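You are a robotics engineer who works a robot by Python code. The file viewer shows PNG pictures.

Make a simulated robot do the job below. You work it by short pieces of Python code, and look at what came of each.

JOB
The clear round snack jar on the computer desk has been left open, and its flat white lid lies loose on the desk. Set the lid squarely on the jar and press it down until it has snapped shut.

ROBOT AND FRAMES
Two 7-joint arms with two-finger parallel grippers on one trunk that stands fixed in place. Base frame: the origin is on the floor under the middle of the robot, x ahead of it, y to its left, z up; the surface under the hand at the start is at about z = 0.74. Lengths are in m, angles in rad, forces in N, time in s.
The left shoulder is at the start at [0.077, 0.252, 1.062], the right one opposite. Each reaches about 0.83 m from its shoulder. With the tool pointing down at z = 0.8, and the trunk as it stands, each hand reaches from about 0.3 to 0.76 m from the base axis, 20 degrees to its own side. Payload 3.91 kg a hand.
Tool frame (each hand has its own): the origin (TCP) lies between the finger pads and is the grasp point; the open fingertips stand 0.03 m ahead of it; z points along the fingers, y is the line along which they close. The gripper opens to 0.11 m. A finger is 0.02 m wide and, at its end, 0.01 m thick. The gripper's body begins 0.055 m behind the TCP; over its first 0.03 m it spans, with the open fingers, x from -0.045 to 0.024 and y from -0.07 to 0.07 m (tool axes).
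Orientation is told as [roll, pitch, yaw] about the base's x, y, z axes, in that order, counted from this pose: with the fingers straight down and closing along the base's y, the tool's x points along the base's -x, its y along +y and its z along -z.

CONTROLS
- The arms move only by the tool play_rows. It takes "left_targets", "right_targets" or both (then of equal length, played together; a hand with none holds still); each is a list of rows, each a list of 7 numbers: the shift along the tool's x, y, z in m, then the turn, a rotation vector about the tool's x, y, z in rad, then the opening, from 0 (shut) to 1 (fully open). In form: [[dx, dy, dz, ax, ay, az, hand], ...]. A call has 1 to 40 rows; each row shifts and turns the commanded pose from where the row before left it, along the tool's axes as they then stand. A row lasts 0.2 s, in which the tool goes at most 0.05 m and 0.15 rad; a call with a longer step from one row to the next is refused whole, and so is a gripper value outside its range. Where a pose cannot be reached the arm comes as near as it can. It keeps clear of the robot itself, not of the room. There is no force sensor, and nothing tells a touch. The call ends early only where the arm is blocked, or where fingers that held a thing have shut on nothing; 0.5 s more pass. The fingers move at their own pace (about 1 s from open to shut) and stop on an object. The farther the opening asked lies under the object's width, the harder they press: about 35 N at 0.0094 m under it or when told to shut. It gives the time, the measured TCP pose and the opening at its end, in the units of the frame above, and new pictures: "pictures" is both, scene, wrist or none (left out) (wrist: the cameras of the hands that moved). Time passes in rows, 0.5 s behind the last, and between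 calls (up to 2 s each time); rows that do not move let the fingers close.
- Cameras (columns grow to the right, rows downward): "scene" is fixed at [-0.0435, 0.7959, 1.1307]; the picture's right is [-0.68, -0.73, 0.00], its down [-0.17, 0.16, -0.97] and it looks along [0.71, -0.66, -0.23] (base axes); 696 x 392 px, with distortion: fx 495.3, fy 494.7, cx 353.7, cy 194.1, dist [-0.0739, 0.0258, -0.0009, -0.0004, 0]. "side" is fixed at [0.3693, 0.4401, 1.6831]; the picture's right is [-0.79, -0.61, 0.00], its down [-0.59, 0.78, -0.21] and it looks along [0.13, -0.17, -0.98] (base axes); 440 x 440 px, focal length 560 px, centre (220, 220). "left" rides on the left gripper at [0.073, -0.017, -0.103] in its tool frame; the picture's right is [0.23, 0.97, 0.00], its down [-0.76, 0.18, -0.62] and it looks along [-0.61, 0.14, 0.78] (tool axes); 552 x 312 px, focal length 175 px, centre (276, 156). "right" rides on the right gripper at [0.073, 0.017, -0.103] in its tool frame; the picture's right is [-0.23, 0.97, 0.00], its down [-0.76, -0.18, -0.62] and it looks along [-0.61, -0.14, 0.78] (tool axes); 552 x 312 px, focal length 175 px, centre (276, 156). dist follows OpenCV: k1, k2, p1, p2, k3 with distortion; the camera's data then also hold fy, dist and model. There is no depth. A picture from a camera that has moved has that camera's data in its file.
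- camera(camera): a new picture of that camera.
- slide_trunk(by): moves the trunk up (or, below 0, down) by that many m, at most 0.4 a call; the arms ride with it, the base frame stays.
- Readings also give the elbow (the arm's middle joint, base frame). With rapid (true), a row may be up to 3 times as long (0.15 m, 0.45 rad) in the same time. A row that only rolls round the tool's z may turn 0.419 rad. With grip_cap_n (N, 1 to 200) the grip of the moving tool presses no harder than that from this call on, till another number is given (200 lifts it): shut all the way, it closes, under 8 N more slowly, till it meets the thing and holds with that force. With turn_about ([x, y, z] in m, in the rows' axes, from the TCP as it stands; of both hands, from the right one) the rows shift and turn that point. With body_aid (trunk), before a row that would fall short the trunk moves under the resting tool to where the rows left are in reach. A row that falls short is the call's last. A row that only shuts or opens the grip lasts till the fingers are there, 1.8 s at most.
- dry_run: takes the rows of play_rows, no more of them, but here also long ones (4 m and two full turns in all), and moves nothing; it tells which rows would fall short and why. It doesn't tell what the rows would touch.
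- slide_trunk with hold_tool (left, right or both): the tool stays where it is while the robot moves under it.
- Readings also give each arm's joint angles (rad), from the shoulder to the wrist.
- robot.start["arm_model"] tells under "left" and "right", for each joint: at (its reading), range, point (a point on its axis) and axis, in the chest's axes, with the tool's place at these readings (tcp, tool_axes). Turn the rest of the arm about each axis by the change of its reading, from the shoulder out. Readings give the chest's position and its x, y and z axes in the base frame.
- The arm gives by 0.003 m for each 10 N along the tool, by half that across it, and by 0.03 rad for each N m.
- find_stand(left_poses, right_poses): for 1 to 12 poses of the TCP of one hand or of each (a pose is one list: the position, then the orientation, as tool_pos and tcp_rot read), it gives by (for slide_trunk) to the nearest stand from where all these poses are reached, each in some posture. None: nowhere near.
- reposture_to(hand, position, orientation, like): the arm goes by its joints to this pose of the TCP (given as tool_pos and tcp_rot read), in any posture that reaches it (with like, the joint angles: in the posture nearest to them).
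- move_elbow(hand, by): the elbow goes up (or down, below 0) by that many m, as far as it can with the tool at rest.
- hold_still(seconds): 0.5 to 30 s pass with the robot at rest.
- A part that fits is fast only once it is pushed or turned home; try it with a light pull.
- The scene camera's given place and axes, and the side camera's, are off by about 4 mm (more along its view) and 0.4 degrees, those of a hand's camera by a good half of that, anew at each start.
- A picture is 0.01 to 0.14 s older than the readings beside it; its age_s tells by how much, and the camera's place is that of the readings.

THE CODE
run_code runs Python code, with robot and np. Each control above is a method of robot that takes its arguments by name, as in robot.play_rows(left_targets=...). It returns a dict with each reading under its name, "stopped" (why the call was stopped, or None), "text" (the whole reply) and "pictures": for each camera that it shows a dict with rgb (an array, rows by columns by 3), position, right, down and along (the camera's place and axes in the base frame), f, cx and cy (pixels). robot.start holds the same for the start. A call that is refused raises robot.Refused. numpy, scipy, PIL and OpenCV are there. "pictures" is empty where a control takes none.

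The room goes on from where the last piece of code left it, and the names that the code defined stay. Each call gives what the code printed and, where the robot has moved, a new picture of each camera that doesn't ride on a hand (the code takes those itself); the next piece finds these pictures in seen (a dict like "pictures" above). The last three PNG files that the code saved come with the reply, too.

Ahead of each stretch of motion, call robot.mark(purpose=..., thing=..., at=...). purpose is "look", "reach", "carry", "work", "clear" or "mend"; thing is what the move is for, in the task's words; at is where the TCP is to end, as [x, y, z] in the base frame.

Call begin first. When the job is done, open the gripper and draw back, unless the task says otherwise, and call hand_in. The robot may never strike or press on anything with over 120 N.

Request:
begin()

```text
The code runs in /workdir/runs/start0.
t: 0.0
left_tool_pos: [0.4014, 0.4455, 1.0447]
left_tcp_rot: [0.0, 0.001, -0.002]
left_width: 0.1103
left_joint angles: [0.445, 1.918, 0.41, 1.932, 1.997, -1.7, 0.482]
left_elbow: [0.118, 0.5603, 1.1838]
right_tool_pos: [0.4263, 0.0716, 1.1012]
right_tcp_rot: [0.0, 0.0, 0.001]
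right_width: 0.1102
right_joint angles: [2.41, -0.049, -1.18, 1.403, -1.34, 1.976, -1.587]
right_elbow: [0.3904, -0.2097, 1.162]
trunk travel left (down, up): [-0.325, 0.19]
chest position: [0.0588, 0.001, 1.0718]
chest axes: [[0.8456, 0.0, -0.5339], [0.0, 1.0, 0.0], [0.5339, 0.0, 0.8456]]
at 0 s; pictures: scene, side
```

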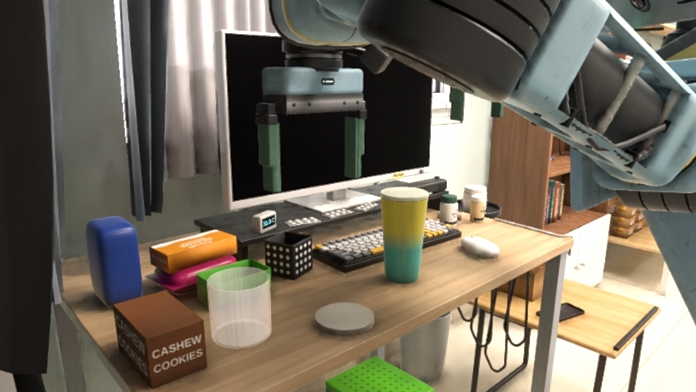

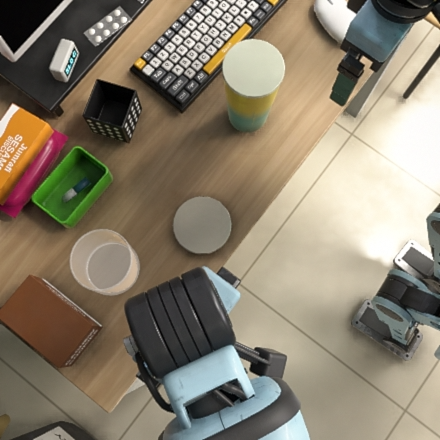

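```python
import numpy as np, cv2
from PIL import Image
print(robot.start.keys())
for k,v in robot.start['pictures'].items(): print(k,{a:b for a,b in v.items() if a!='rgb'})
print(robot.start['arm_model'])
P={}
for c in ['scene','side','left','right']:
    r=robot.camera(camera=c)
    P[c]=r['pictures'][c]
    print(c,{a:b for a,b in P[c].items() if a!='rgb'})
def crop(p,box,s,name):
    im=Image.fromarray(np.asarray(p['rgb'],np.uint8)).crop(box)
    im=im.resize((im.width*s,im.height*s),Image.BICUBIC); im.save(name)
crop(P['scene'],(190,240,400,370),6,'a.png')
crop(P['side'],(50,180,250,320),6,'b.png')
crop(P['left'],(0,0,552,312),2,'c.png')
```

```text
dict_keys(['stopped', 'text', 't', 'left_tool_pos', 'left_tcp_rot', 'left_width', 'left_joint angles', 'left_elbow', 'right_tool_pos', 'right_tcp_rot', 'right_width', 'right_joint angles', 'right_elbow', 'trunk travel left (down, up)', 'chest position', 'chest axes', 'pictures', 'arm_model'])
scene {'position': array([-0.0435,  0.7959,  1.1307]), 'right': array([-0.6793, -0.7338,  0.    ]), 'down': array([-0.1694,  0.1569, -0.973 ]), 'along': array([ 0.714 , -0.661 , -0.2309]), 'f': 495.3, 'cx': 353.7, 'cy': 194.1, 'fy': 494.7, 'dist': array([-0.0739,  0.0258, -0.0009, -0.0004,  0.    ]), 'model': 'radial', 'age_s': 0.039}
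right {'position': array([0.3524, 0.0868, 1.2022]), 'right': array([ 0.2278,  0.9737, -0.0011]), 'down': array([ 0.7609, -0.1773,  0.6242]), 'along': array([ 0.6076, -0.143 , -0.7813]), 'f': 174.6, 'cx': 276.0, 'cy': 156.0, 'age_s': 0.03}
left {'position': array([0.3266, 0.4284, 1.1471]), 'right': array([-2.282e-01,  9.736e-01,  3.000e-04]), 'down': array([0.7622, 0.1785, 0.6222]), 'along': array([ 0.6057,  0.1422, -0.7829]), 'f': 174.6, 'cx': 276.0, 'cy': 156.0, 'age_s': 0.051}
side {'position': array([0.3693, 0.4401, 1.6831]), 'right': array([-0.7935, -0.6085,  0.    ]), 'down': array([-0.5943,  0.775 , -0.215 ]), 'along': array([ 0.1309, -0.1706, -0.9766]), 'f': 559.9, 'cx': 220.0, 'cy': 220.0, 'age_s': 0.041}
{'left': {'at': [0.44558, 1.91847, 0.40998, 1.93156, 1.99683, -1.69925, 0.48154], 'range': [[-1.15192, 2.96706], [-0.40143, 2.56563], [-2.56563, 2.56563], [0.03491, 2.51327], [-2.86234, 2.86234], [-2.00713, 2.00713], [-3.00197, 3.00197]], 'point': [[0.02, 0.182, 0.0], [0.02, 0.252, 0.0], [0.0053, 0.3459, 0.0307], [-0.0089, 0.5608, 0.1243], [0.0604, 0.5407, 0.1975], [0.2014, 0.4448, 0.3182], [0.2308, 0.4448, 0.2717]], 'axis': [[0.0, -1.0, 0.0], [0.9023, 0.0, 0.431], [0.1469, -0.9402, -0.3075], [0.7313, 0.3125, -0.6062], [-0.675, 0.4589, -0.5778], [-0.3912, -0.8865, -0.2471], [-0.534, -0.0001, 0.8455]], 'slides': [False, False, False, False, False, False, False], 'tcp': [0.3028, 0.4448, 0.1576], 'tool_axes': [[-0.8455, -0.0005, -0.534], [-0.0004, 1.0, -0.0002], [0.534, 0.0001, -0.8455]]}, 'right': {'at': [2.411, -0.04957, -1.18054, 1.40307, -1.34059, 1.97571, -1.5865], 'range': [[-1.15192, 2.96706], [-0.40143, 2.56563], [-2.56563, 2.56563], [0.03491, 2.51327], [-2.86234, 2.86234], [-2.00713, 2.00713], [-3.00197, 3.00197]], 'point': [[0.02, -0.182, 0.0], [0.02, -0.252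, 0.0], [0.0865, -0.247, 0.0743], [0.2324, -0.2078, 0.2541], [0.2342, -0.1206, 0.3085], [0.1928, 0.0714, 0.3797], [0.2222, 0.0714, 0.3332]], 'axis': [[0.0, -1.0, 0.0], [0.7447, 0.0, -0.6673], [0.6665, 0.0496, 0.7438], [-0.6762, -0.3799, 0.6312], [-0.1982, 0.919, 0.3408], [-0.8451, 0.0159, -0.5343], [0.5344, 0.0, -0.8452]], 'slides': [False, False, False, False, False, False, False], 'tcp': [0.2943, 0.0714, 0.2191], 'tool_axes': [[-0.8452, 0.0001, -0.5344], [0.0001, 1.0, 0.0001], [0.5344, 0.0, -0.8452]]}}
scene {'position': array([-0.0435,  0.7959,  1.1307]), 'right': array([-0.6793, -0.7338,  0.    ]), 'down': array([-0.1694,  0.1569, -0.973 ]), 'along': array([ 0.714 , -0.661 , -0.2309]), 'f': 495.3, 'cx': 353.7, 'cy': 194.1, 'fy': 494.7, 'dist': array([-0.0739,  0.0258, -0.0009, -0.0004,  0.    ]), 'model': 'radial', 'age_s': 0.039}
side {'position': array([0.3693, 0.4401, 1.6831]), 'right': array([-0.7935, -0.6085,  0.    ]), 'down': array([-0.5943,  0.775 , -0.215 ]), 'along': array([ 0.1309, -0.1706, -0.9766]), 'f': 559.9, 'cx': 220.0, 'cy': 220.0, 'age_s': 0.041}
left {'position': array([0.3266, 0.4284, 1.1471]), 'right': array([-2.282e-01,  9.736e-01,  3.000e-04]), 'down': array([0.7622, 0.1785, 0.6222]), 'along': array([ 0.6057,  0.1422, -0.7829]), 'f': 174.6, 'cx': 276.0, 'cy': 156.0, 'age_s': 0.051}
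right {'position': array([0.3524, 0.0868, 1.2022]), 'right': array([ 0.2278,  0.9737, -0.0011]), 'down': array([ 0.7609, -0.1773,  0.6242]), 'along': array([ 0.6076, -0.143 , -0.7813]), 'f': 174.6, 'cx': 276.0, 'cy': 156.0, 'age_s': 0.03}
at 0 s; pictures: a.png, b.png, c.png
```

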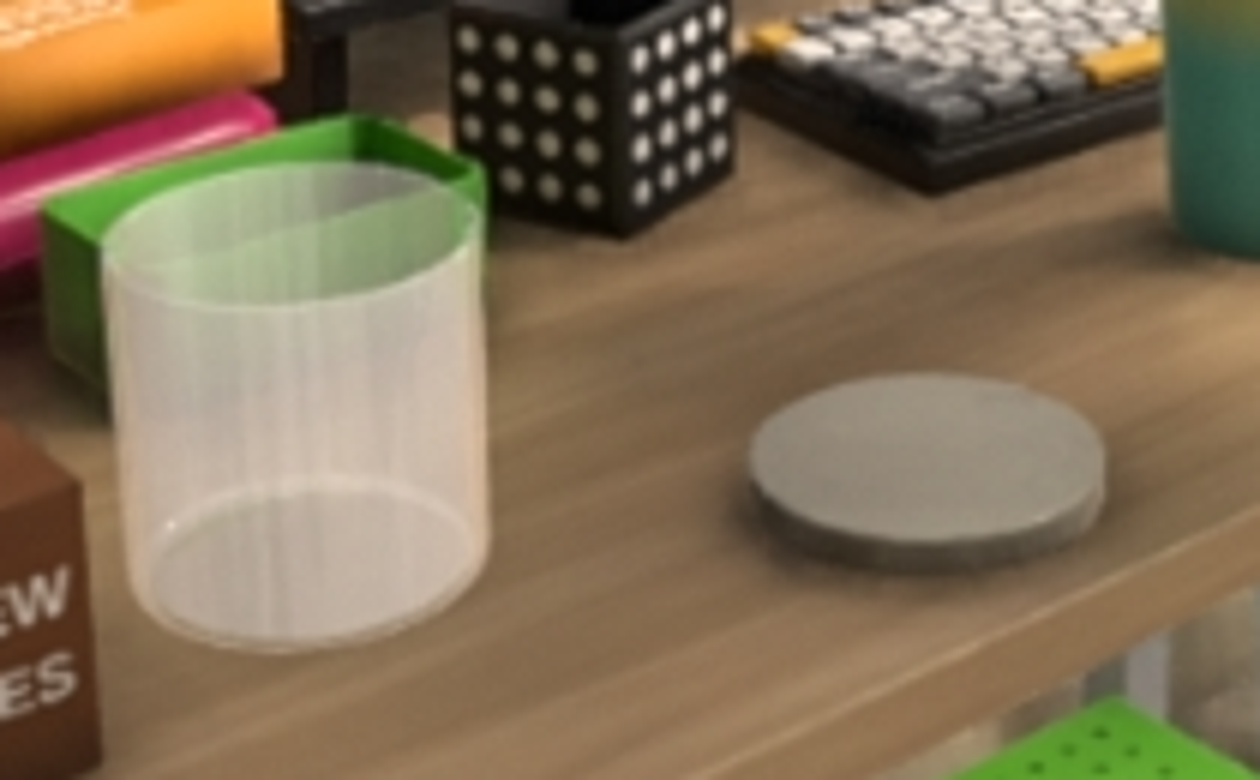

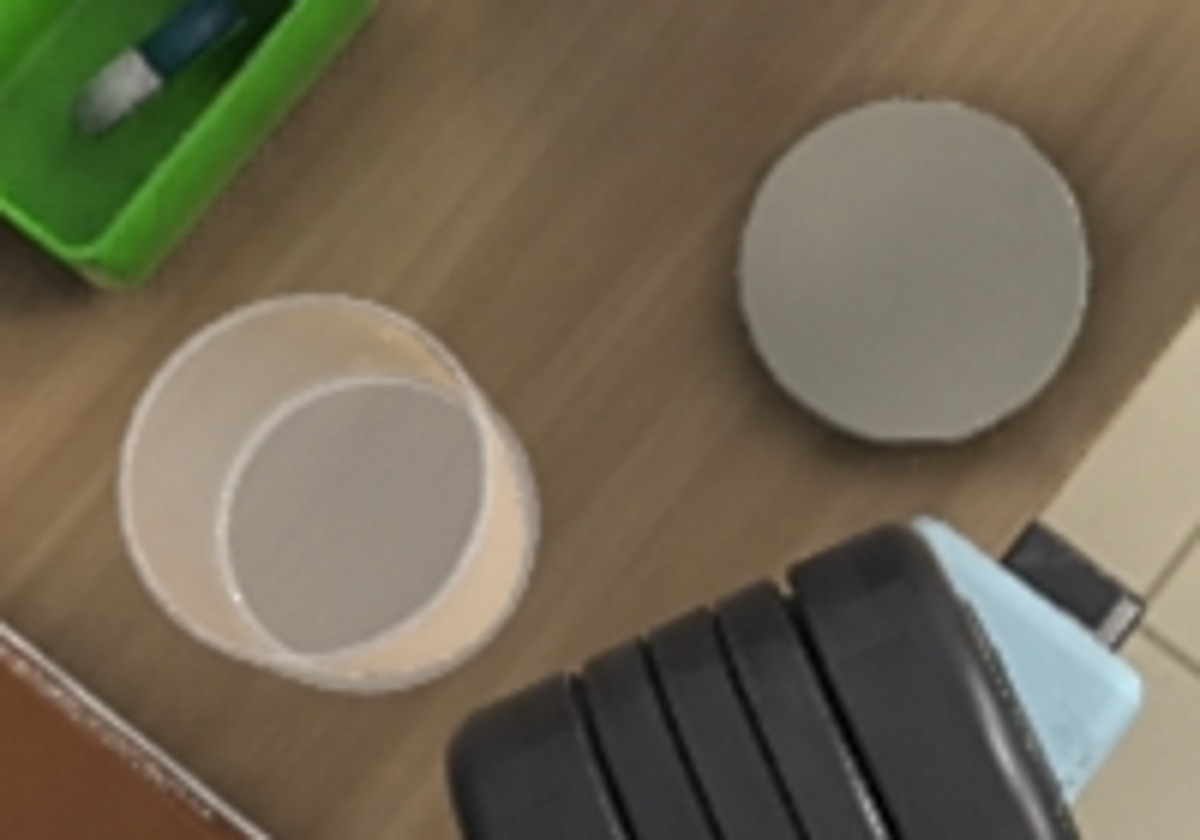

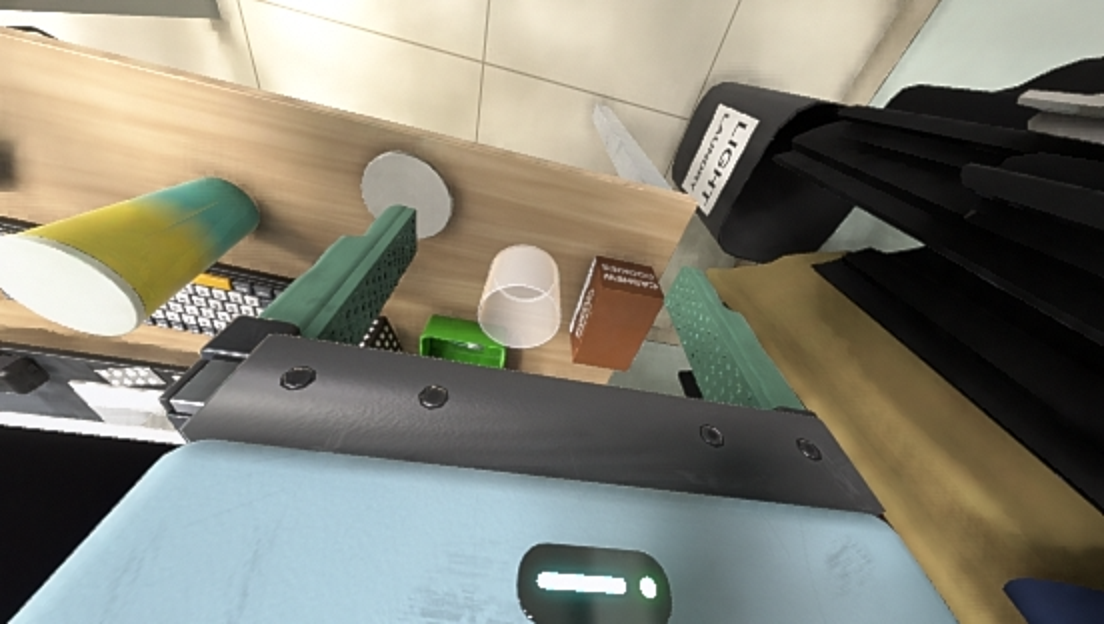

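```python
from scipy.optimize import least_squares
from scipy.spatial.transform import Rotation as Rot
def proj(p,X):
    X=np.atleast_2d(X)-p['position']
    x=X@p['right'];y=X@p['down'];z=X@p['along']
    a=x/z;b=y/z
    if 'dist' in p:
        k1,k2,p1,p2,k3=p['dist'];r2=a*a+b*b;k=1+k1*r2+k2*r2**2
        a,b=a*k+2*p1*a*b+p2*(r2+2*a*a), b*k+p1*(r2+2*b*b)+2*p2*a*b
    return np.stack([p['cx']+p['f']*a,p['cy']+p.get('fy',p['f'])*b],1)
def ray(p,uv):
    uv=np.atleast_2d(np.array(uv,float))
    if 'dist' in p:
        K=np.array([[p['f'],0,p['cx']],[0,p['fy'],p['cy']],[0,0,1]])
        ab=cv2.undistortPoints(uv[:,None,:],K,np.array(p['dist']))[:,0]
    else: ab=(uv-[p['cx'],p['cy']])/p['f']
    return ab[:,:1]*p['right']+ab[:,1:]*p['down']+p['along']
def onz(p,uv,z):
    d=ray(p,uv);return p['position']+d*((z-p['position'][2])/d[:,2:3])
def circfit(xy):
    A=np.c_[2*xy,np.ones(len(xy))];s=np.linalg.lstsq(A,(xy**2).sum(1),rcond=None)[0]
    r=np.sqrt(s[2]+s[0]**2+s[1]**2);return np.array([s[0],s[1],r,np.std(np.linalg.norm(xy-s[:2],axis=1))])
S=lambda pts:np.array(pts)/6+[190,240]
D=lambda pts:np.array(pts)/6+[50,180]
L=lambda pts:np.array(pts)/2
feat={
'lid':{'scene':S([(750,460),(790,405),(850,380),(925,372),(1020,388),(1085,425),(1105,462),(1080,505),(1010,535),(930,543),(850,533),(780,502)]),
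 'side':D([(740,270),(765,180),(830,118),(915,98),(1000,120),(1065,185),(1089,270),(1065,358),(1000,422),(915,443),(825,420),(762,355)]),
 'left':L([(361,187),(372,160),(396,151),(425,161),(447,185),(453,208),(444,230),(424,238),(370,212)])},
'rim':{'scene':S([(102,250),(140,203),(220,172),(320,161),(420,172),(480,210),(440,265),(360,298),(260,311),(160,297)]),
 'side':D([(119,480),(145,390),(210,322),(310,293),(400,315),(465,375),(491,465),(470,555),(405,632),(310,665),(205,640),(140,565)]),
 'left':L([(479,315),(490,293),(520,284),(548,293),(560,315),(548,339),(520,347),(492,338)])},
'bot':{'scene':S([(130,585),(170,632),(280,654),(400,630),(470,588),(491,545)]),
 'side':D([(541,520),(515,610),(450,673),(370,695),(310,685),(525,460)]),
 'left':L([(493,263),(505,248),(524,244),(545,250),(557,266)])}}
np.set_printoptions(precision=4,suppress=True)
for k,zs in [('lid',[.74,.75,.76]),('rim',[.83,.84,.85,.86]),('bot',[.73,.74,.75])]:
    for z in zs:
        print(k,z,[ (c,circfit(onz(P[c],v,z)[:,:2])) for c,v in feat[k].items()])
crop(P['right'],(0,0,552,312),2,'c.png')
```

```text
lid 0.74 [('scene', array([0.5246, 0.291 , 0.0503, 0.0013])), ('side', array([0.5147, 0.3005, 0.0504, 0.0003])), ('left', array([0.5138, 0.2971, 0.0524, 0.0005]))]
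lid 0.75 [('scene', array([0.51  , 0.3039, 0.049 , 0.0013])), ('side', array([0.5132, 0.302 , 0.0499, 0.0003])), ('left', array([0.5092, 0.3003, 0.0511, 0.0005]))]
lid 0.76 [('scene', array([0.4955, 0.3168, 0.0477, 0.0012])), ('side', array([0.5116, 0.3035, 0.0494, 0.0003])), ('left', array([0.5046, 0.3035, 0.0498, 0.0005]))]
rim 0.83 [('scene', array([0.594 , 0.4462, 0.0479, 0.0007])), ('side', array([0.5911, 0.4516, 0.0478, 0.0004])), ('left', array([0.5889, 0.4511, 0.0478, 0.0005]))]
rim 0.84 [('scene', array([0.5728, 0.4578, 0.0463, 0.0006])), ('side', array([0.5885, 0.4514, 0.0472, 0.0003])), ('left', array([0.5806, 0.4504, 0.0463, 0.0005]))]
rim 0.85 [('scene', array([0.5516, 0.4695, 0.0447, 0.0006])), ('side', array([0.5859, 0.4513, 0.0467, 0.0003])), ('left', array([0.5724, 0.4497, 0.0448, 0.0005]))]
rim 0.86 [('scene', array([0.5304, 0.4811, 0.0431, 0.0006])), ('side', array([0.5833, 0.4512, 0.0461, 0.0003])), ('left', array([0.5641, 0.449 , 0.0433, 0.0005]))]
bot 0.73 [('scene', array([0.6046, 0.4411, 0.0475, 0.0003])), ('side', array([0.5918, 0.4526, 0.0471, 0.0002])), ('left', array([0.5909, 0.4515, 0.0465, 0.0004]))]
bot 0.74 [('scene', array([0.5885, 0.4499, 0.0463, 0.0003])), ('side', array([0.5895, 0.4525, 0.0466, 0.0002])), ('left', array([0.5845, 0.451 , 0.0454, 0.0004]))]
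bot 0.75 [('scene', array([0.5723, 0.4588, 0.0451, 0.0003])), ('side', array([0.5871, 0.4523, 0.0461, 0.0002])), ('left', array([0.5782, 0.4504, 0.0443, 0.0004]))]
at 0 s; pictures: c.png
```

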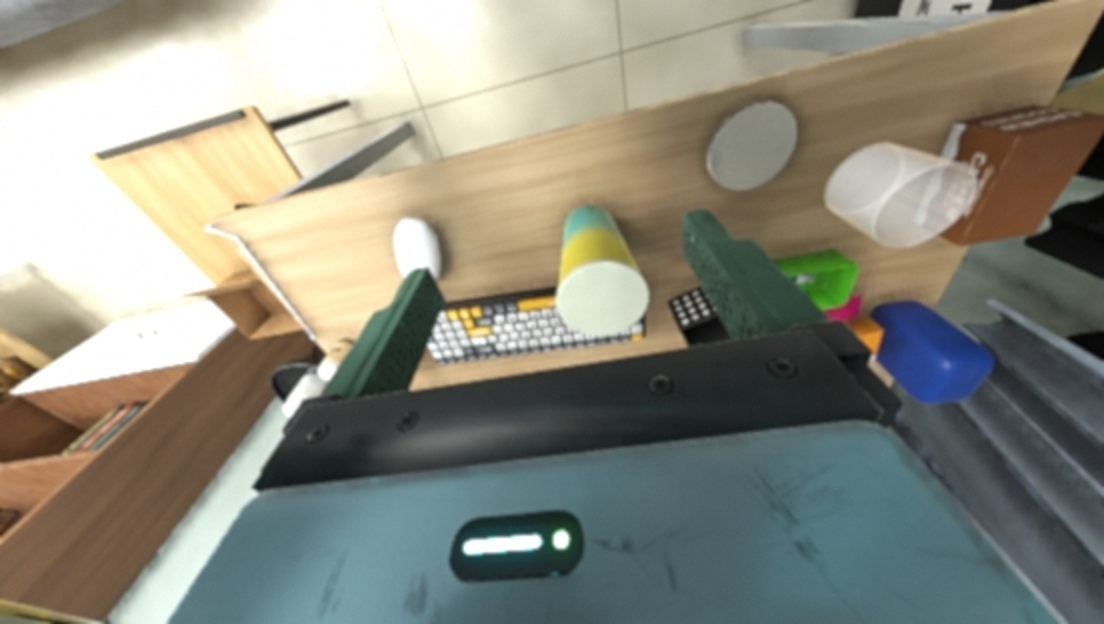

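```python
R0=np.diag([-1.,1,-1])
def Rof(rpy): return Rot.from_euler('xyz',rpy).as_matrix()@R0
def tri(obs):
    A=np.zeros((3,3));b=np.zeros(3)
    for p,uv in obs:
        d=ray(p,uv)[0];d/=np.linalg.norm(d);M=np.eye(3)-np.outer(d,d);A+=M;b+=M@p['position']
    return np.linalg.solve(A,b)
print('cup top',tri([(P['scene'],(405,193)),(P['side'],(253.5,68)),(P['right'],(301,149))]))
print('box corners',tri([(P['scene'],(203,320)),(P['side'],(102,326))]),tri([(P['scene'],(167,290)),(P['side'],(31,274))]))
print('lid',tri([(P['scene'],(344.5,316)),(P['side'],(202.4,225)),(P['right'],(376,73))]))
cmd={'p':np.array(robot.start['left_tool_pos']),'R':Rof(robot.start['left_tcp_rot'])}
def mkrows(poses,p=None,R=None):
    p=cmd['p'].copy() if p is None else p;R=cmd['R'].copy() if R is None else R
    rows=[]
    for q,Q,h in poses:
        rows.append([*map(float,R.T@(np.array(q)-p)),*map(float,Rot.from_matrix(R.T@Q).as_rotvec()),float(h)])
        p=np.array(q,float);R=Q
    return rows
def line(p0,Ra,p1,Rb,n,h0,h1=None,smooth=True):
    h1=h0 if h1 is None else h1
    rv=Rot.from_matrix(Ra.T@Rb).as_rotvec();out=[]
    for i in range(1,n+1):
        s=i/n
        if smooth: s=s*s*(3-2*s)
        out.append((np.array(p0)+(np.array(p1)-p0)*s,Ra@Rot.from_rotvec(rv*s).as_matrix(),h0+(h1-h0)*s))
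    return out
test=[([.512,.301,.81],R0,1),([.512,.301,.769],R0,1),([.512,.301,.89],R0,1),([.59,.451,.89],R0,1),([.59,.451,.835],R0,1),([.57,.451,.98],R0,1)]
print(robot.dry_run(left_targets=mkrows(test))['text'])
```

```text
cup top [0.5744 0.0884 0.9105]
box corners [0.5302 0.5333 0.8145] [0.6661 0.5338 0.813 ]
lid [0.5134 0.3002 0.7451]
every row is in reach
at 0 s; pictures: scene, side
```

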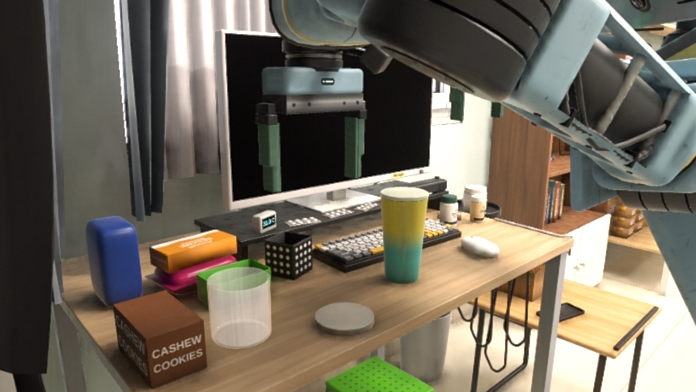

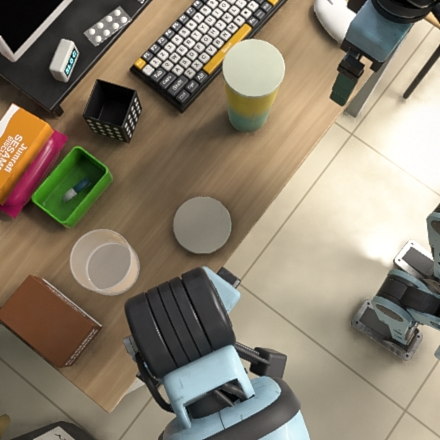

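```python
log=[]
def play(poses,**kw):
    r=robot.play_rows(left_targets=mkrows(poses),**kw)
    cmd['p']=np.array(poses[-1][0],float);cmd['R']=poses[-1][1]
    print(r['text']);print('stopped',r['stopped'],'cmd',cmd['p'])
    log.append(r);return r
tgt=[.5125,.3005,.812]
robot.mark(purpose='reach',thing='flat white lid',at=tgt)
r1=play(line(cmd['p'],cmd['R'],tgt,R0,11,1),pictures='both')
print(r1['pictures'].keys())
crop(r1['pictures']['left'],(0,0,552,312),2,'a.png')
crop(r1['pictures']['left'],(170,50,370,190),6,'b.png')
```

```text
t: 2.6
left_tool_pos: [0.5119, 0.2998, 0.8122]
left_tcp_rot: [0.0, 0.001, -0.002]
left_width: 0.1103
left_joint angles: [-0.499, 2.384, 0.661, 1.815, 1.847, -0.984, 0.805]
left_elbow: [0.3076, 0.4658, 1.1637]
right_tool_pos: [0.4263, 0.0717, 1.1013]
right_tcp_rot: [0.0, -0.002, 0.001]
right_width: 0.1102
right_joint angles: [2.41, -0.049, -1.182, 1.403, -1.34, 1.976, -1.587]
right_elbow: [0.3924, -0.2074, 1.167]
left joints allow a turn about the tool's z of: [3.84, -2.269]
trunk travel left (down, up): [-0.325, 0.19]
chest position: [0.0587, 0.0011, 1.072]
chest axes: [[0.8457, 0.0, -0.5337], [0.0, 1.0, -0.0001], [0.5337, 0.0001, 0.8457]]
stopped None cmd [0.5125 0.3005 0.812 ]
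dict_keys(['scene', 'left'])
at 3 s; pictures: scene, side, a.png, b.png
```

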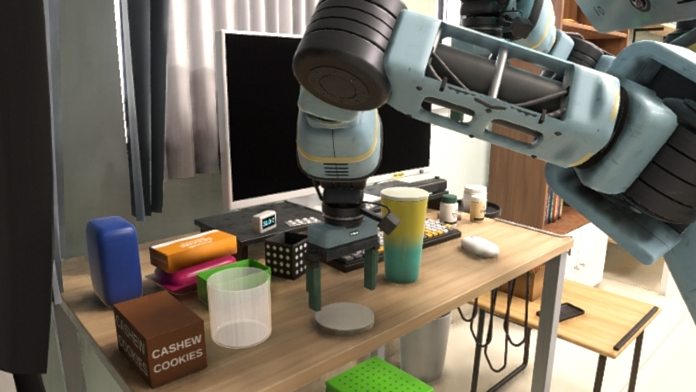

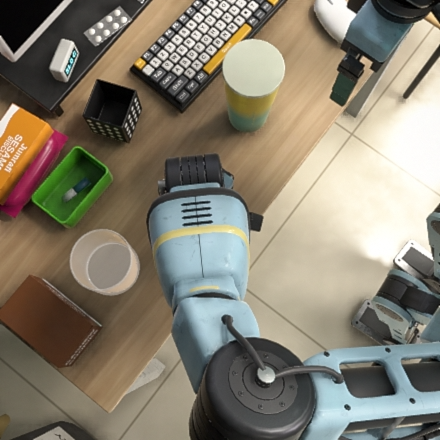

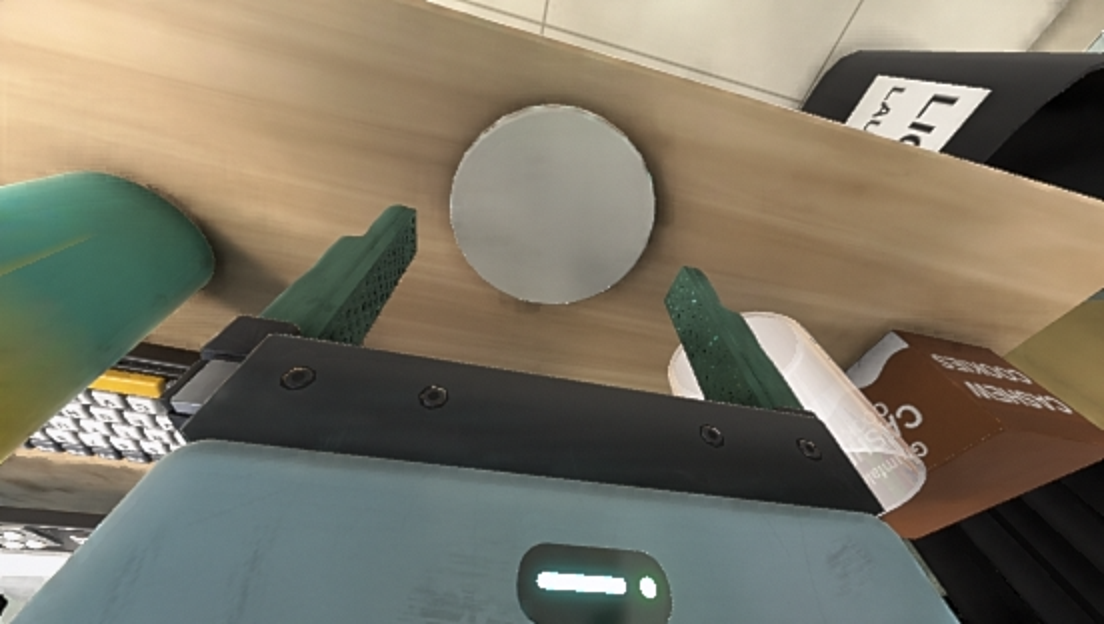

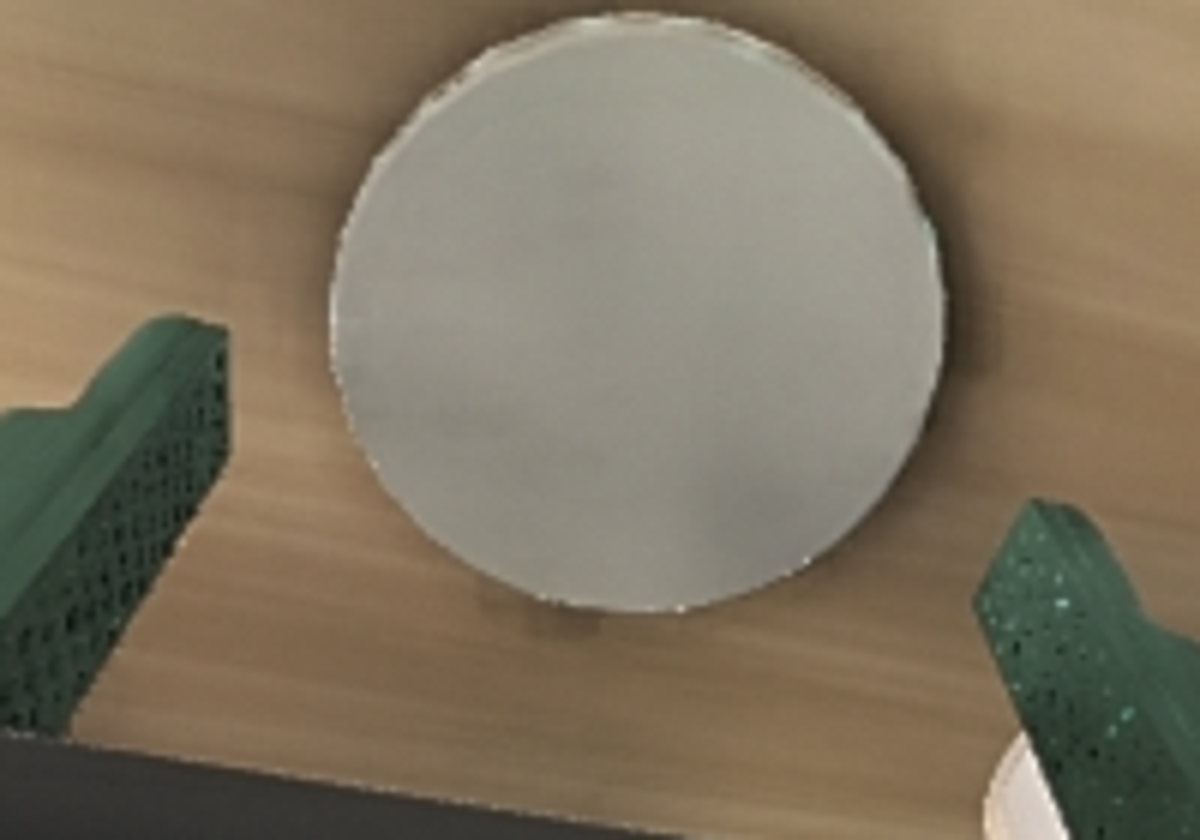

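```python
p1=r1['pictures']['left'];s1=r1['pictures']['scene']
W=lambda pts:np.array(pts)/6+[170,50]
lid1=W([(331,320),(345,230),(385,155),(470,80),(560,38),(650,26),(740,45),(830,95),(905,175),(944,300),(925,420),(865,520),(780,582),(680,610),(550,601),(440,540),(372,460)])
for z in [.74,.745,.75]:
    print(z,circfit(onz(p1,lid1,z)[:,:2]),circfit(onz(P['left'],feat['lid']['left'],z)[:,:2]))
tips=W([(229,328),(231,462),(1032,498),(974,600)])
T=onz(p1,tips,.8122-.03);print(T,T.mean(0))
for z in [.78,.785,.79]:
    T=onz(p1,tips,z);print(z,T.mean(0),T[2:,1].mean()-T[:2,1].mean())
def overlay(p,box,s,ptsets,name):
    im=Image.fromarray(np.asarray(p['rgb'],np.uint8)).crop(box)
    im=np.array(im.resize((im.width*s,im.height*s),Image.BICUBIC))
    for X,c in ptsets:
        for u,v in (proj(p,X)-box[:2])*s: cv2.circle(im,(int(round(u)),int(round(v))),2,c,-1)
    Image.fromarray(im).save(name)
def circ(x,y,z,r,n=48):
    t=np.linspace(0,2*np.pi,n,endpoint=False);return np.c_[x+r*np.cos(t),y+r*np.sin(t),np.full(n,z)]
def tipsX(r):
    p=np.array(r['left_tool_pos']);R=Rof(r['left_tcp_rot']);w=r['left_width']/2
    return np.array([p+R@[x,s*(w+d),.03] for s in(-1,1) for d in(0,.01) for x in(-.01,.01)])
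overlay(s1,(290,255,400,345),10,[(tipsX(r1),(255,0,0)),(circ(.5125,.3005,.748,.05),(0,255,0)),(circ(.5125,.3005,.738,.05),(0,0,255))],'a.png')
overlay(P['scene'],(245,130,375,205),9,[(tipsX(robot.start),(255,0,0))],'b.png')
rr=robot.camera(camera='right')['pictures']['right']
overlay(rr,(320,20,470,130),8,[(tipsX(r1),(255,0,0)),(circ(.5125,.3005,.748,.05),(0,255,0))],'c.png')
```

```text
0.74 [0.5169 0.3015 0.0539 0.0003] [0.5138 0.2971 0.0524 0.0005]
0.745 [0.5146 0.3009 0.0523 0.0003] [0.5115 0.2987 0.0517 0.0005]
0.75 [0.5124 0.3004 0.0508 0.0003] [0.5092 0.3003 0.0511 0.0005]
[[0.5043 0.2428 0.7822]
 [0.5248 0.2429 0.7822]
 [0.5041 0.3579 0.7822]
 [0.5234 0.3575 0.7822]] [0.5142 0.3003 0.7822]
0.78 [0.5154 0.3005 0.78  ] 0.11670680555336882
0.785 [0.5126 0.2999 0.785 ] 0.11240345726600276
0.79 [0.5098 0.2992 0.79  ] 0.10810010897863662
at 3 s; pictures: a.png, b.png, c.png
```

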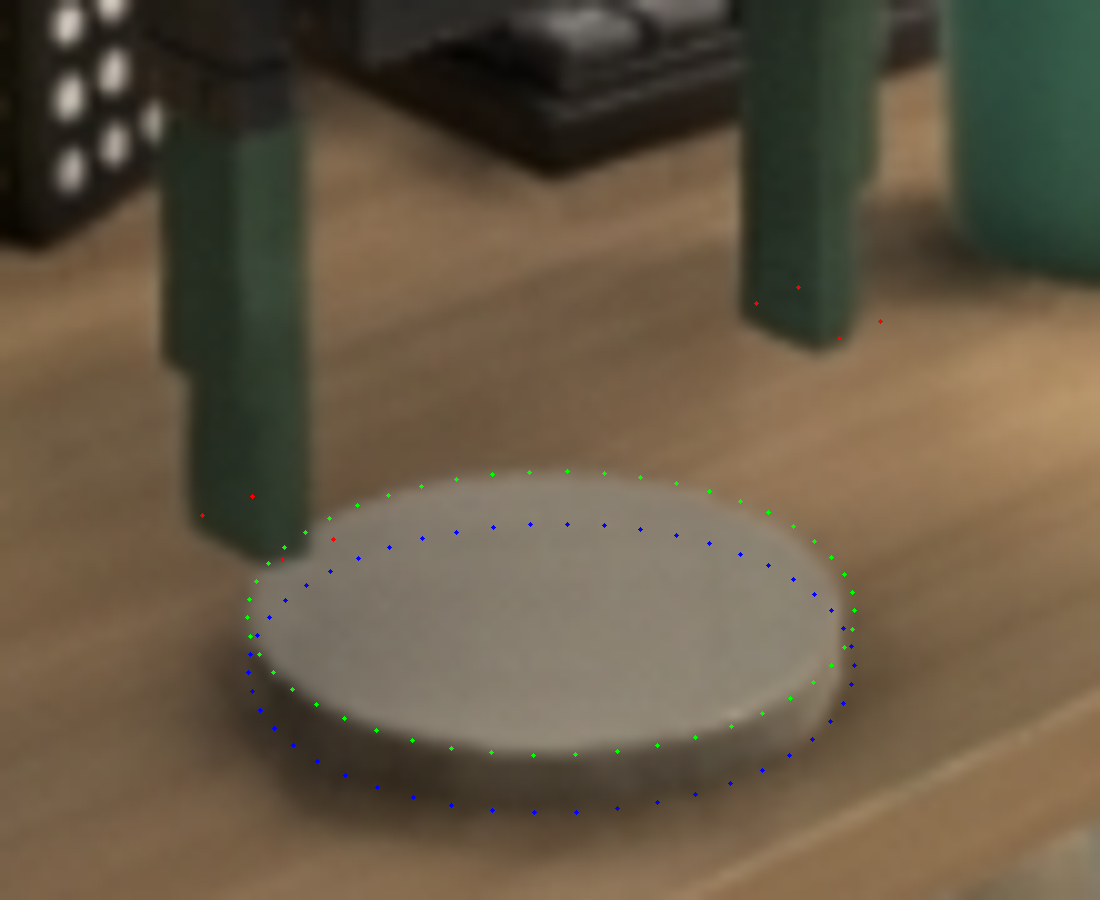

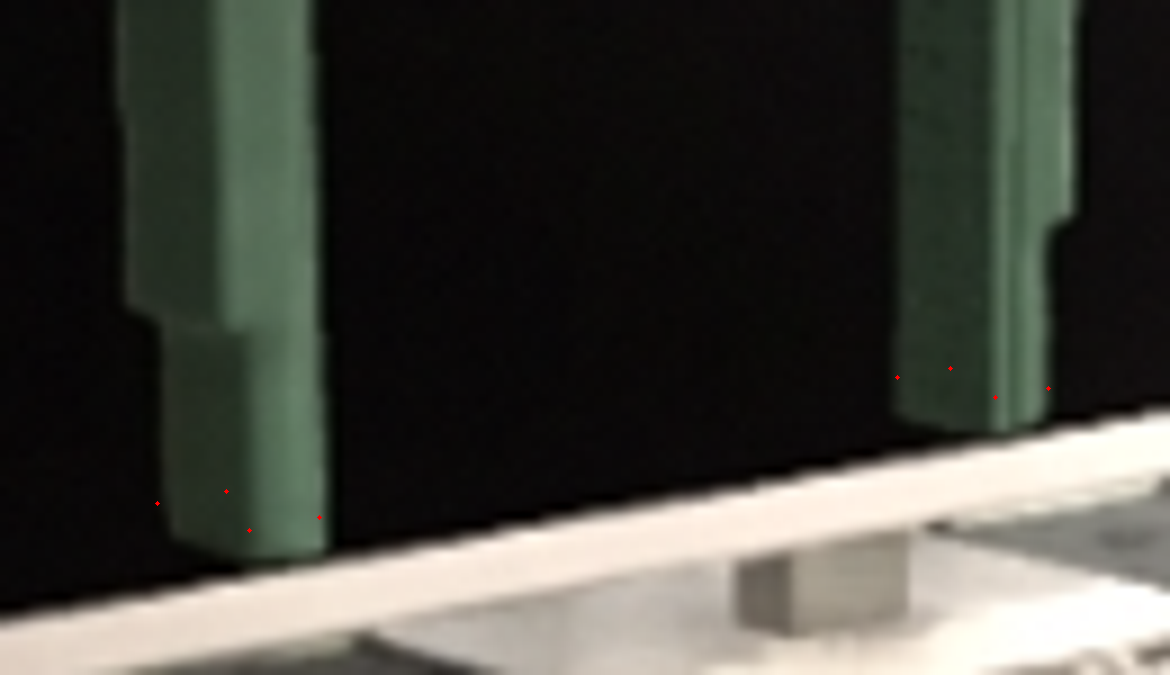

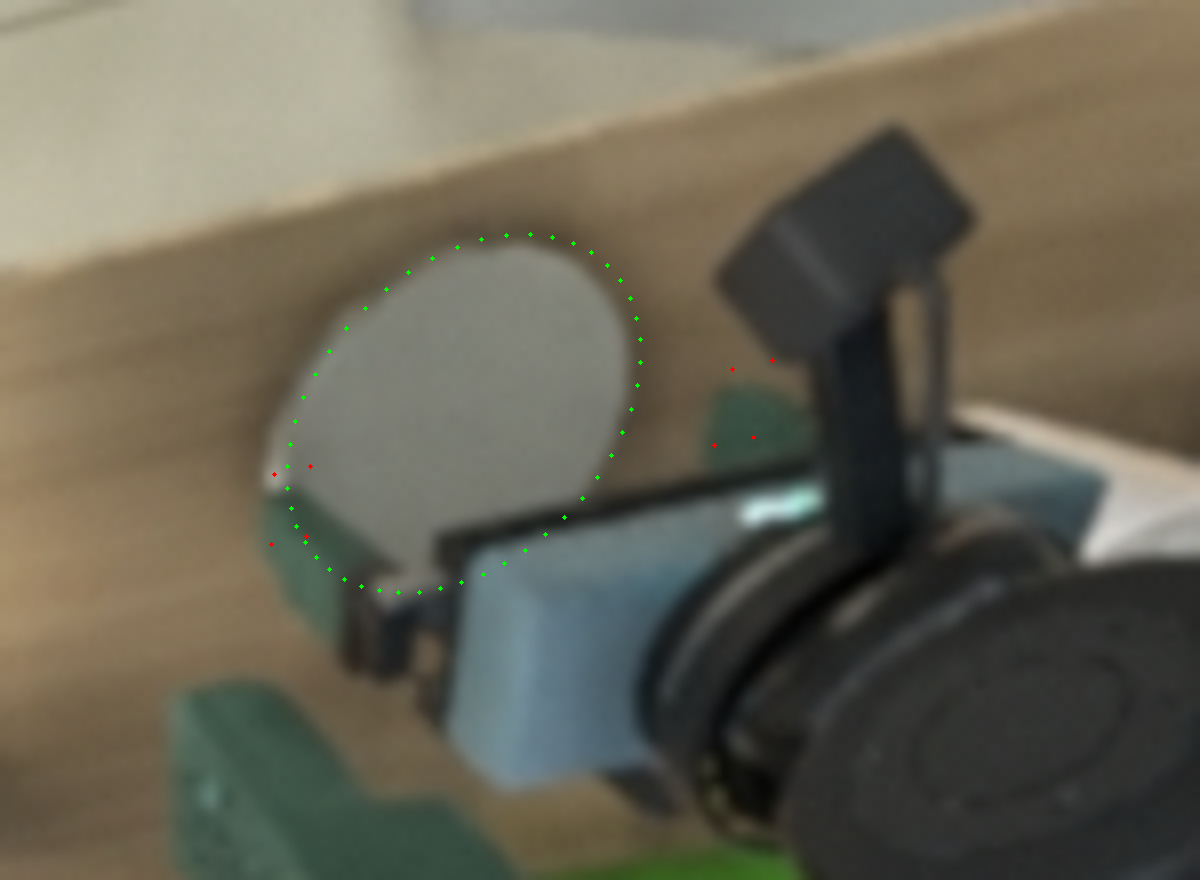

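```python
def adj(p,e):
    q=dict(p);B=np.c_[p['right'],p['down'],p['along']]
    q['position']=p['position']+B@e[:3];B2=B@Rot.from_rotvec(e[3:6]).as_matrix()
    q['right'],q['down'],q['along']=B2.T;return q
def cres(p,uv,c):
    C=proj(p,circ(*c,n=360));out=[]
    for q in uv:
        i=np.argmin(((C-q)**2).sum(1));t=C[(i+1)%360]-C[i-1];t/=np.linalg.norm(t);d=q-C[i]
        out.append(t[0]*d[1]-t[1]*d[0])
    return np.array(out)
RR=lambda pts:np.array(pts)/8+[320,20]
cobs=[(c,P[c],k,v) for k in feat for c,v in feat[k].items()]
cobs+=[('left',p1,'lid',lid1),('right',rr,'lid',RR([(520,243),(590,270),(628,350),(618,430),(585,495),(440,263),(370,315),(310,395)])),
 ('scene',P['scene'],'lidb',S([(790,540),(850,563),(930,572),(1010,562),(1080,532)])),
 ('left',p1,'lidb',W([(640,12),(560,23),(720,25)]))]
T0=tipsX(robot.start);T1=tipsX(r1)
# order: (-y inner +X),(-y inner -X),(-y outer +X),(-y outer -X),(+y inner +X),(+y inner -X),(+y outer +X),(+y outer -X)
pobs=[('scene',P['scene'],T0[[6,5,0,1,3]],np.array([(168,537),(329,550),(893,412),(995,432),(1047,421)])/9+[245,130]),
('scene',s1,T1[[6,7,5,0,1,3]],np.array([(190,527),(262,568),(310,550),(742,316),(818,352),(857,335)])/10+[290,255]),
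('left',p1,T1[[1,0,5,4]],tips)]
names=['scene','side','left','right']
def unpack(x):
    E={n:x[6*i:6*i+6] for i,n in enumerate(names)};lx,ly,lz,lr,tz,jx,jy,jz,jr=x[24:33]
    return E,{'lid':(lx,ly,lz,lr),'lidb':(lx,ly,tz,lr),'rim':(jx,jy,jz,jr),'bot':(jx,jy,tz,jr)}
def res(x):
    E,C=unpack(x);o=[]
    for c,p,k,v in cobs:o+=list(cres(adj(p,E[c]),v,C[k])/.6)
    for c,p,X,v in pobs:o+=list((proj(adj(p,E[c]),X)-v).ravel()/.7)
    for n in names:
        k=1 if n in('scene','side') else .6
        o+=list(E[n]/(k*np.array([.003,.003,.006,.005,.005,.005])))
    return np.array(o)
x0=np.r_[np.zeros(24),.5125,.3005,.748,.05,.738,.59,.451,.83,.0475]
sol=least_squares(res,x0,x_scale=.001,diff_step=None)
E,C=unpack(sol.x);print(E);print(sol.x[24:]);print(np.sqrt(np.diag(np.linalg.inv(sol.jac.T@sol.jac)))[24:],np.sqrt(np.mean(sol.fun**2)))
```

```text
{'scene': array([-0.001 , -0.0052, -0.0087, -0.0015,  0.0026, -0.0093]), 'side': array([ 0.0004,  0.0006,  0.0026,  0.0011,  0.0028, -0.0052]), 'left': array([ 0.0007, -0.0036,  0.003 , -0.0077, -0.0048, -0.0024]), 'right': array([-0.0004, -0.0011, -0.0036,  0.0018,  0.0004, -0.0007])}
[0.5109 0.2997 0.7499 0.0497 0.7412 0.5867 0.4498 0.8343 0.0472]
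[0.0005 0.0003 0.0006 0.0002 0.0007 0.0008 0.0006 0.0007 0.0002] 0.7090604711911062
at 3 s; pictures: none, as the robot has not moved
```

```python
tgt=[.5117,.3004,.7725]
robot.mark(purpose='reach',thing='flat white lid',at=tgt)
r2=play(line(cmd['p'],cmd['R'],tgt,R0,4,1),pictures='both')
p2=r2['pictures']['left'];s2=r2['pictures']['scene']
overlay(adj(s2,E['scene']),(290,265,400,355),10,[(tipsX(r2),(255,0,0)),(circ(*C['lid']),(0,255,0))],'a.png')
overlay(adj(p2,E['left']),(170,50,370,210),6,[(tipsX(r2),(255,0,0)),(circ(*C['lid']),(0,255,0))],'b.png')
```

```text
t: 3.8
left_tool_pos: [0.5122, 0.3001, 0.7719]
left_tcp_rot: [0.0, 0.001, -0.002]
left_width: 0.1103
left_joint angles: [-0.62, 2.377, 0.705, 1.785, 1.759, -0.949, 0.838]
left_elbow: [0.3209, 0.468, 1.1369]
right_tool_pos: [0.4263, 0.0717, 1.1012]
right_tcp_rot: [0.0, 0.0, 0.001]
right_width: 0.1102
right_joint angles: [2.412, -0.049, -1.18, 1.403, -1.34, 1.976, -1.587]
right_elbow: [0.3944, -0.2071, 1.1621]
left joints allow a turn about the tool's z of: [3.84, -2.269]
trunk travel left (down, up): [-0.325, 0.19]
chest position: [0.0588, 0.001, 1.0717]
chest axes: [[0.8455, 0.0, -0.534], [0.0, 1.0, 0.0], [0.534, 0.0, 0.8455]]
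stopped None cmd [0.5117 0.3004 0.7725]
at 4 s; pictures: scene, side, a.png, b.png
```

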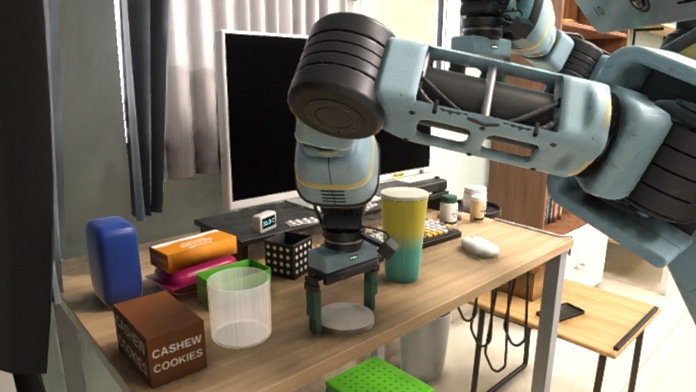

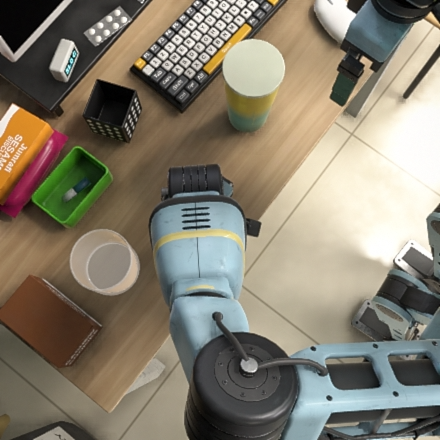

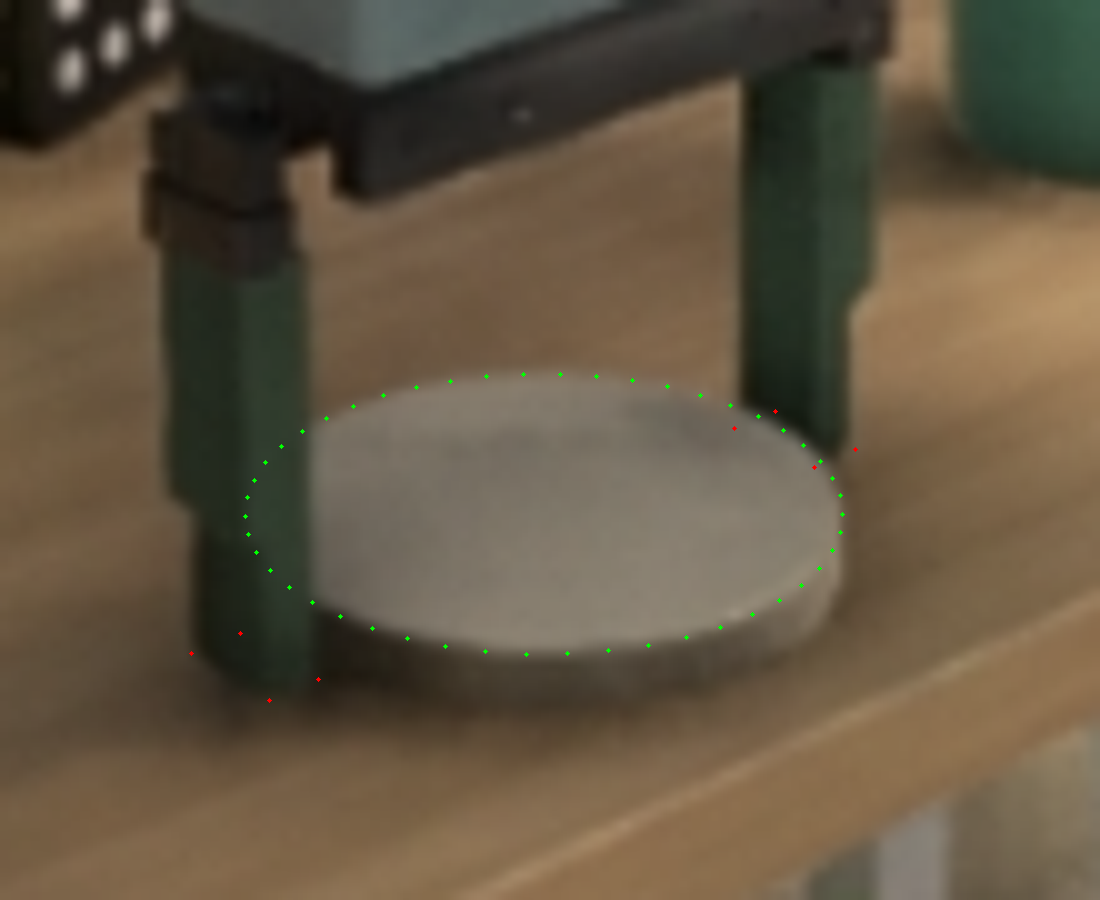

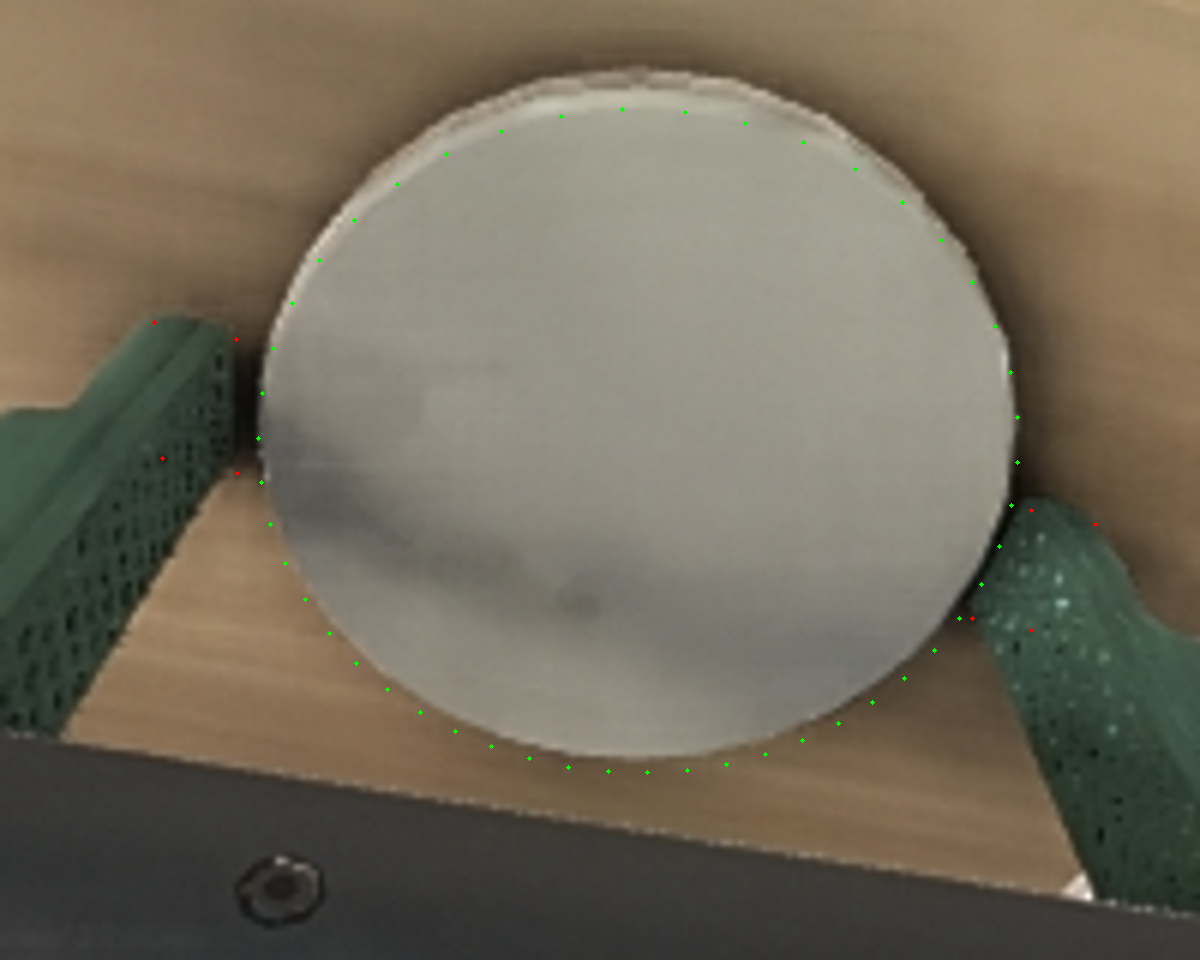

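```python
def mount(r,p):
    t=np.array(r['left_tool_pos']);R=Rof(r['left_tcp_rot'])
    return R.T@(p['position']-t),R.T@np.c_[p['right'],p['down'],p['along']]
for r,p in[(robot.start,P['left']),(r1,p1),(r2,p2)]:
    a,b=mount(r,p);print(a,Rot.from_matrix(b).as_rotvec())
robot.mark(purpose='reach',thing='flat white lid',at=list(cmd['p']))
r3=play([(cmd['p'],R0,0.0)],pictures='both',grip_cap_n=30)
p3=r3['pictures']['left'];s3=r3['pictures']['scene']
a,b=mount(r3,p3);print(a,Rot.from_matrix(b).as_rotvec())
overlay(adj(s3,E['scene']),(290,265,400,355),10,[(tipsX(r3),(255,0,0)),(circ(*C['lid']),(0,255,0))],'a.png')
overlay(adj(p3,E['left']),(170,50,370,210),6,[(tipsX(r3),(255,0,0)),(circ(*C['lid']),(0,255,0))],'b.png')
```

```text
[ 0.0749 -0.0172 -0.1023] [-0.5676 -0.449   1.2846]
[ 0.0729 -0.0174 -0.1033] [-0.5697 -0.4498  1.2845]
[ 0.074  -0.0178 -0.1021] [-0.5676 -0.4487  1.2847]
t: 4.9
left_tool_pos: [0.5121, 0.3001, 0.7723]
left_tcp_rot: [0.0, 0.001, -0.002]
left_width: 0.0981
left_joint angles: [-0.62, 2.377, 0.703, 1.785, 1.759, -0.951, 0.838]
left_elbow: [0.3219, 0.4674, 1.1387]
right_tool_pos: [0.4263, 0.0716, 1.1011]
right_tcp_rot: [0.0, 0.0, 0.001]
right_width: 0.1102
right_joint angles: [2.41, -0.049, -1.18, 1.403, -1.34, 1.976, -1.587]
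right_elbow: [0.3944, -0.2071, 1.1621]
left joints allow a turn about the tool's z of: [3.84, -2.269]
trunk travel left (down, up): [-0.325, 0.19]
chest position: [0.0588, 0.001, 1.0717]
chest axes: [[0.8455, 0.0, -0.534], [0.0, 1.0, 0.0], [0.534, 0.0, 0.8455]]
stopped None cmd [0.5117 0.3004 0.7725]
[ 0.0739 -0.0178 -0.1021] [-0.5679 -0.4487  1.2848]
at 5 s; pictures: scene, side, a.png, b.png
```

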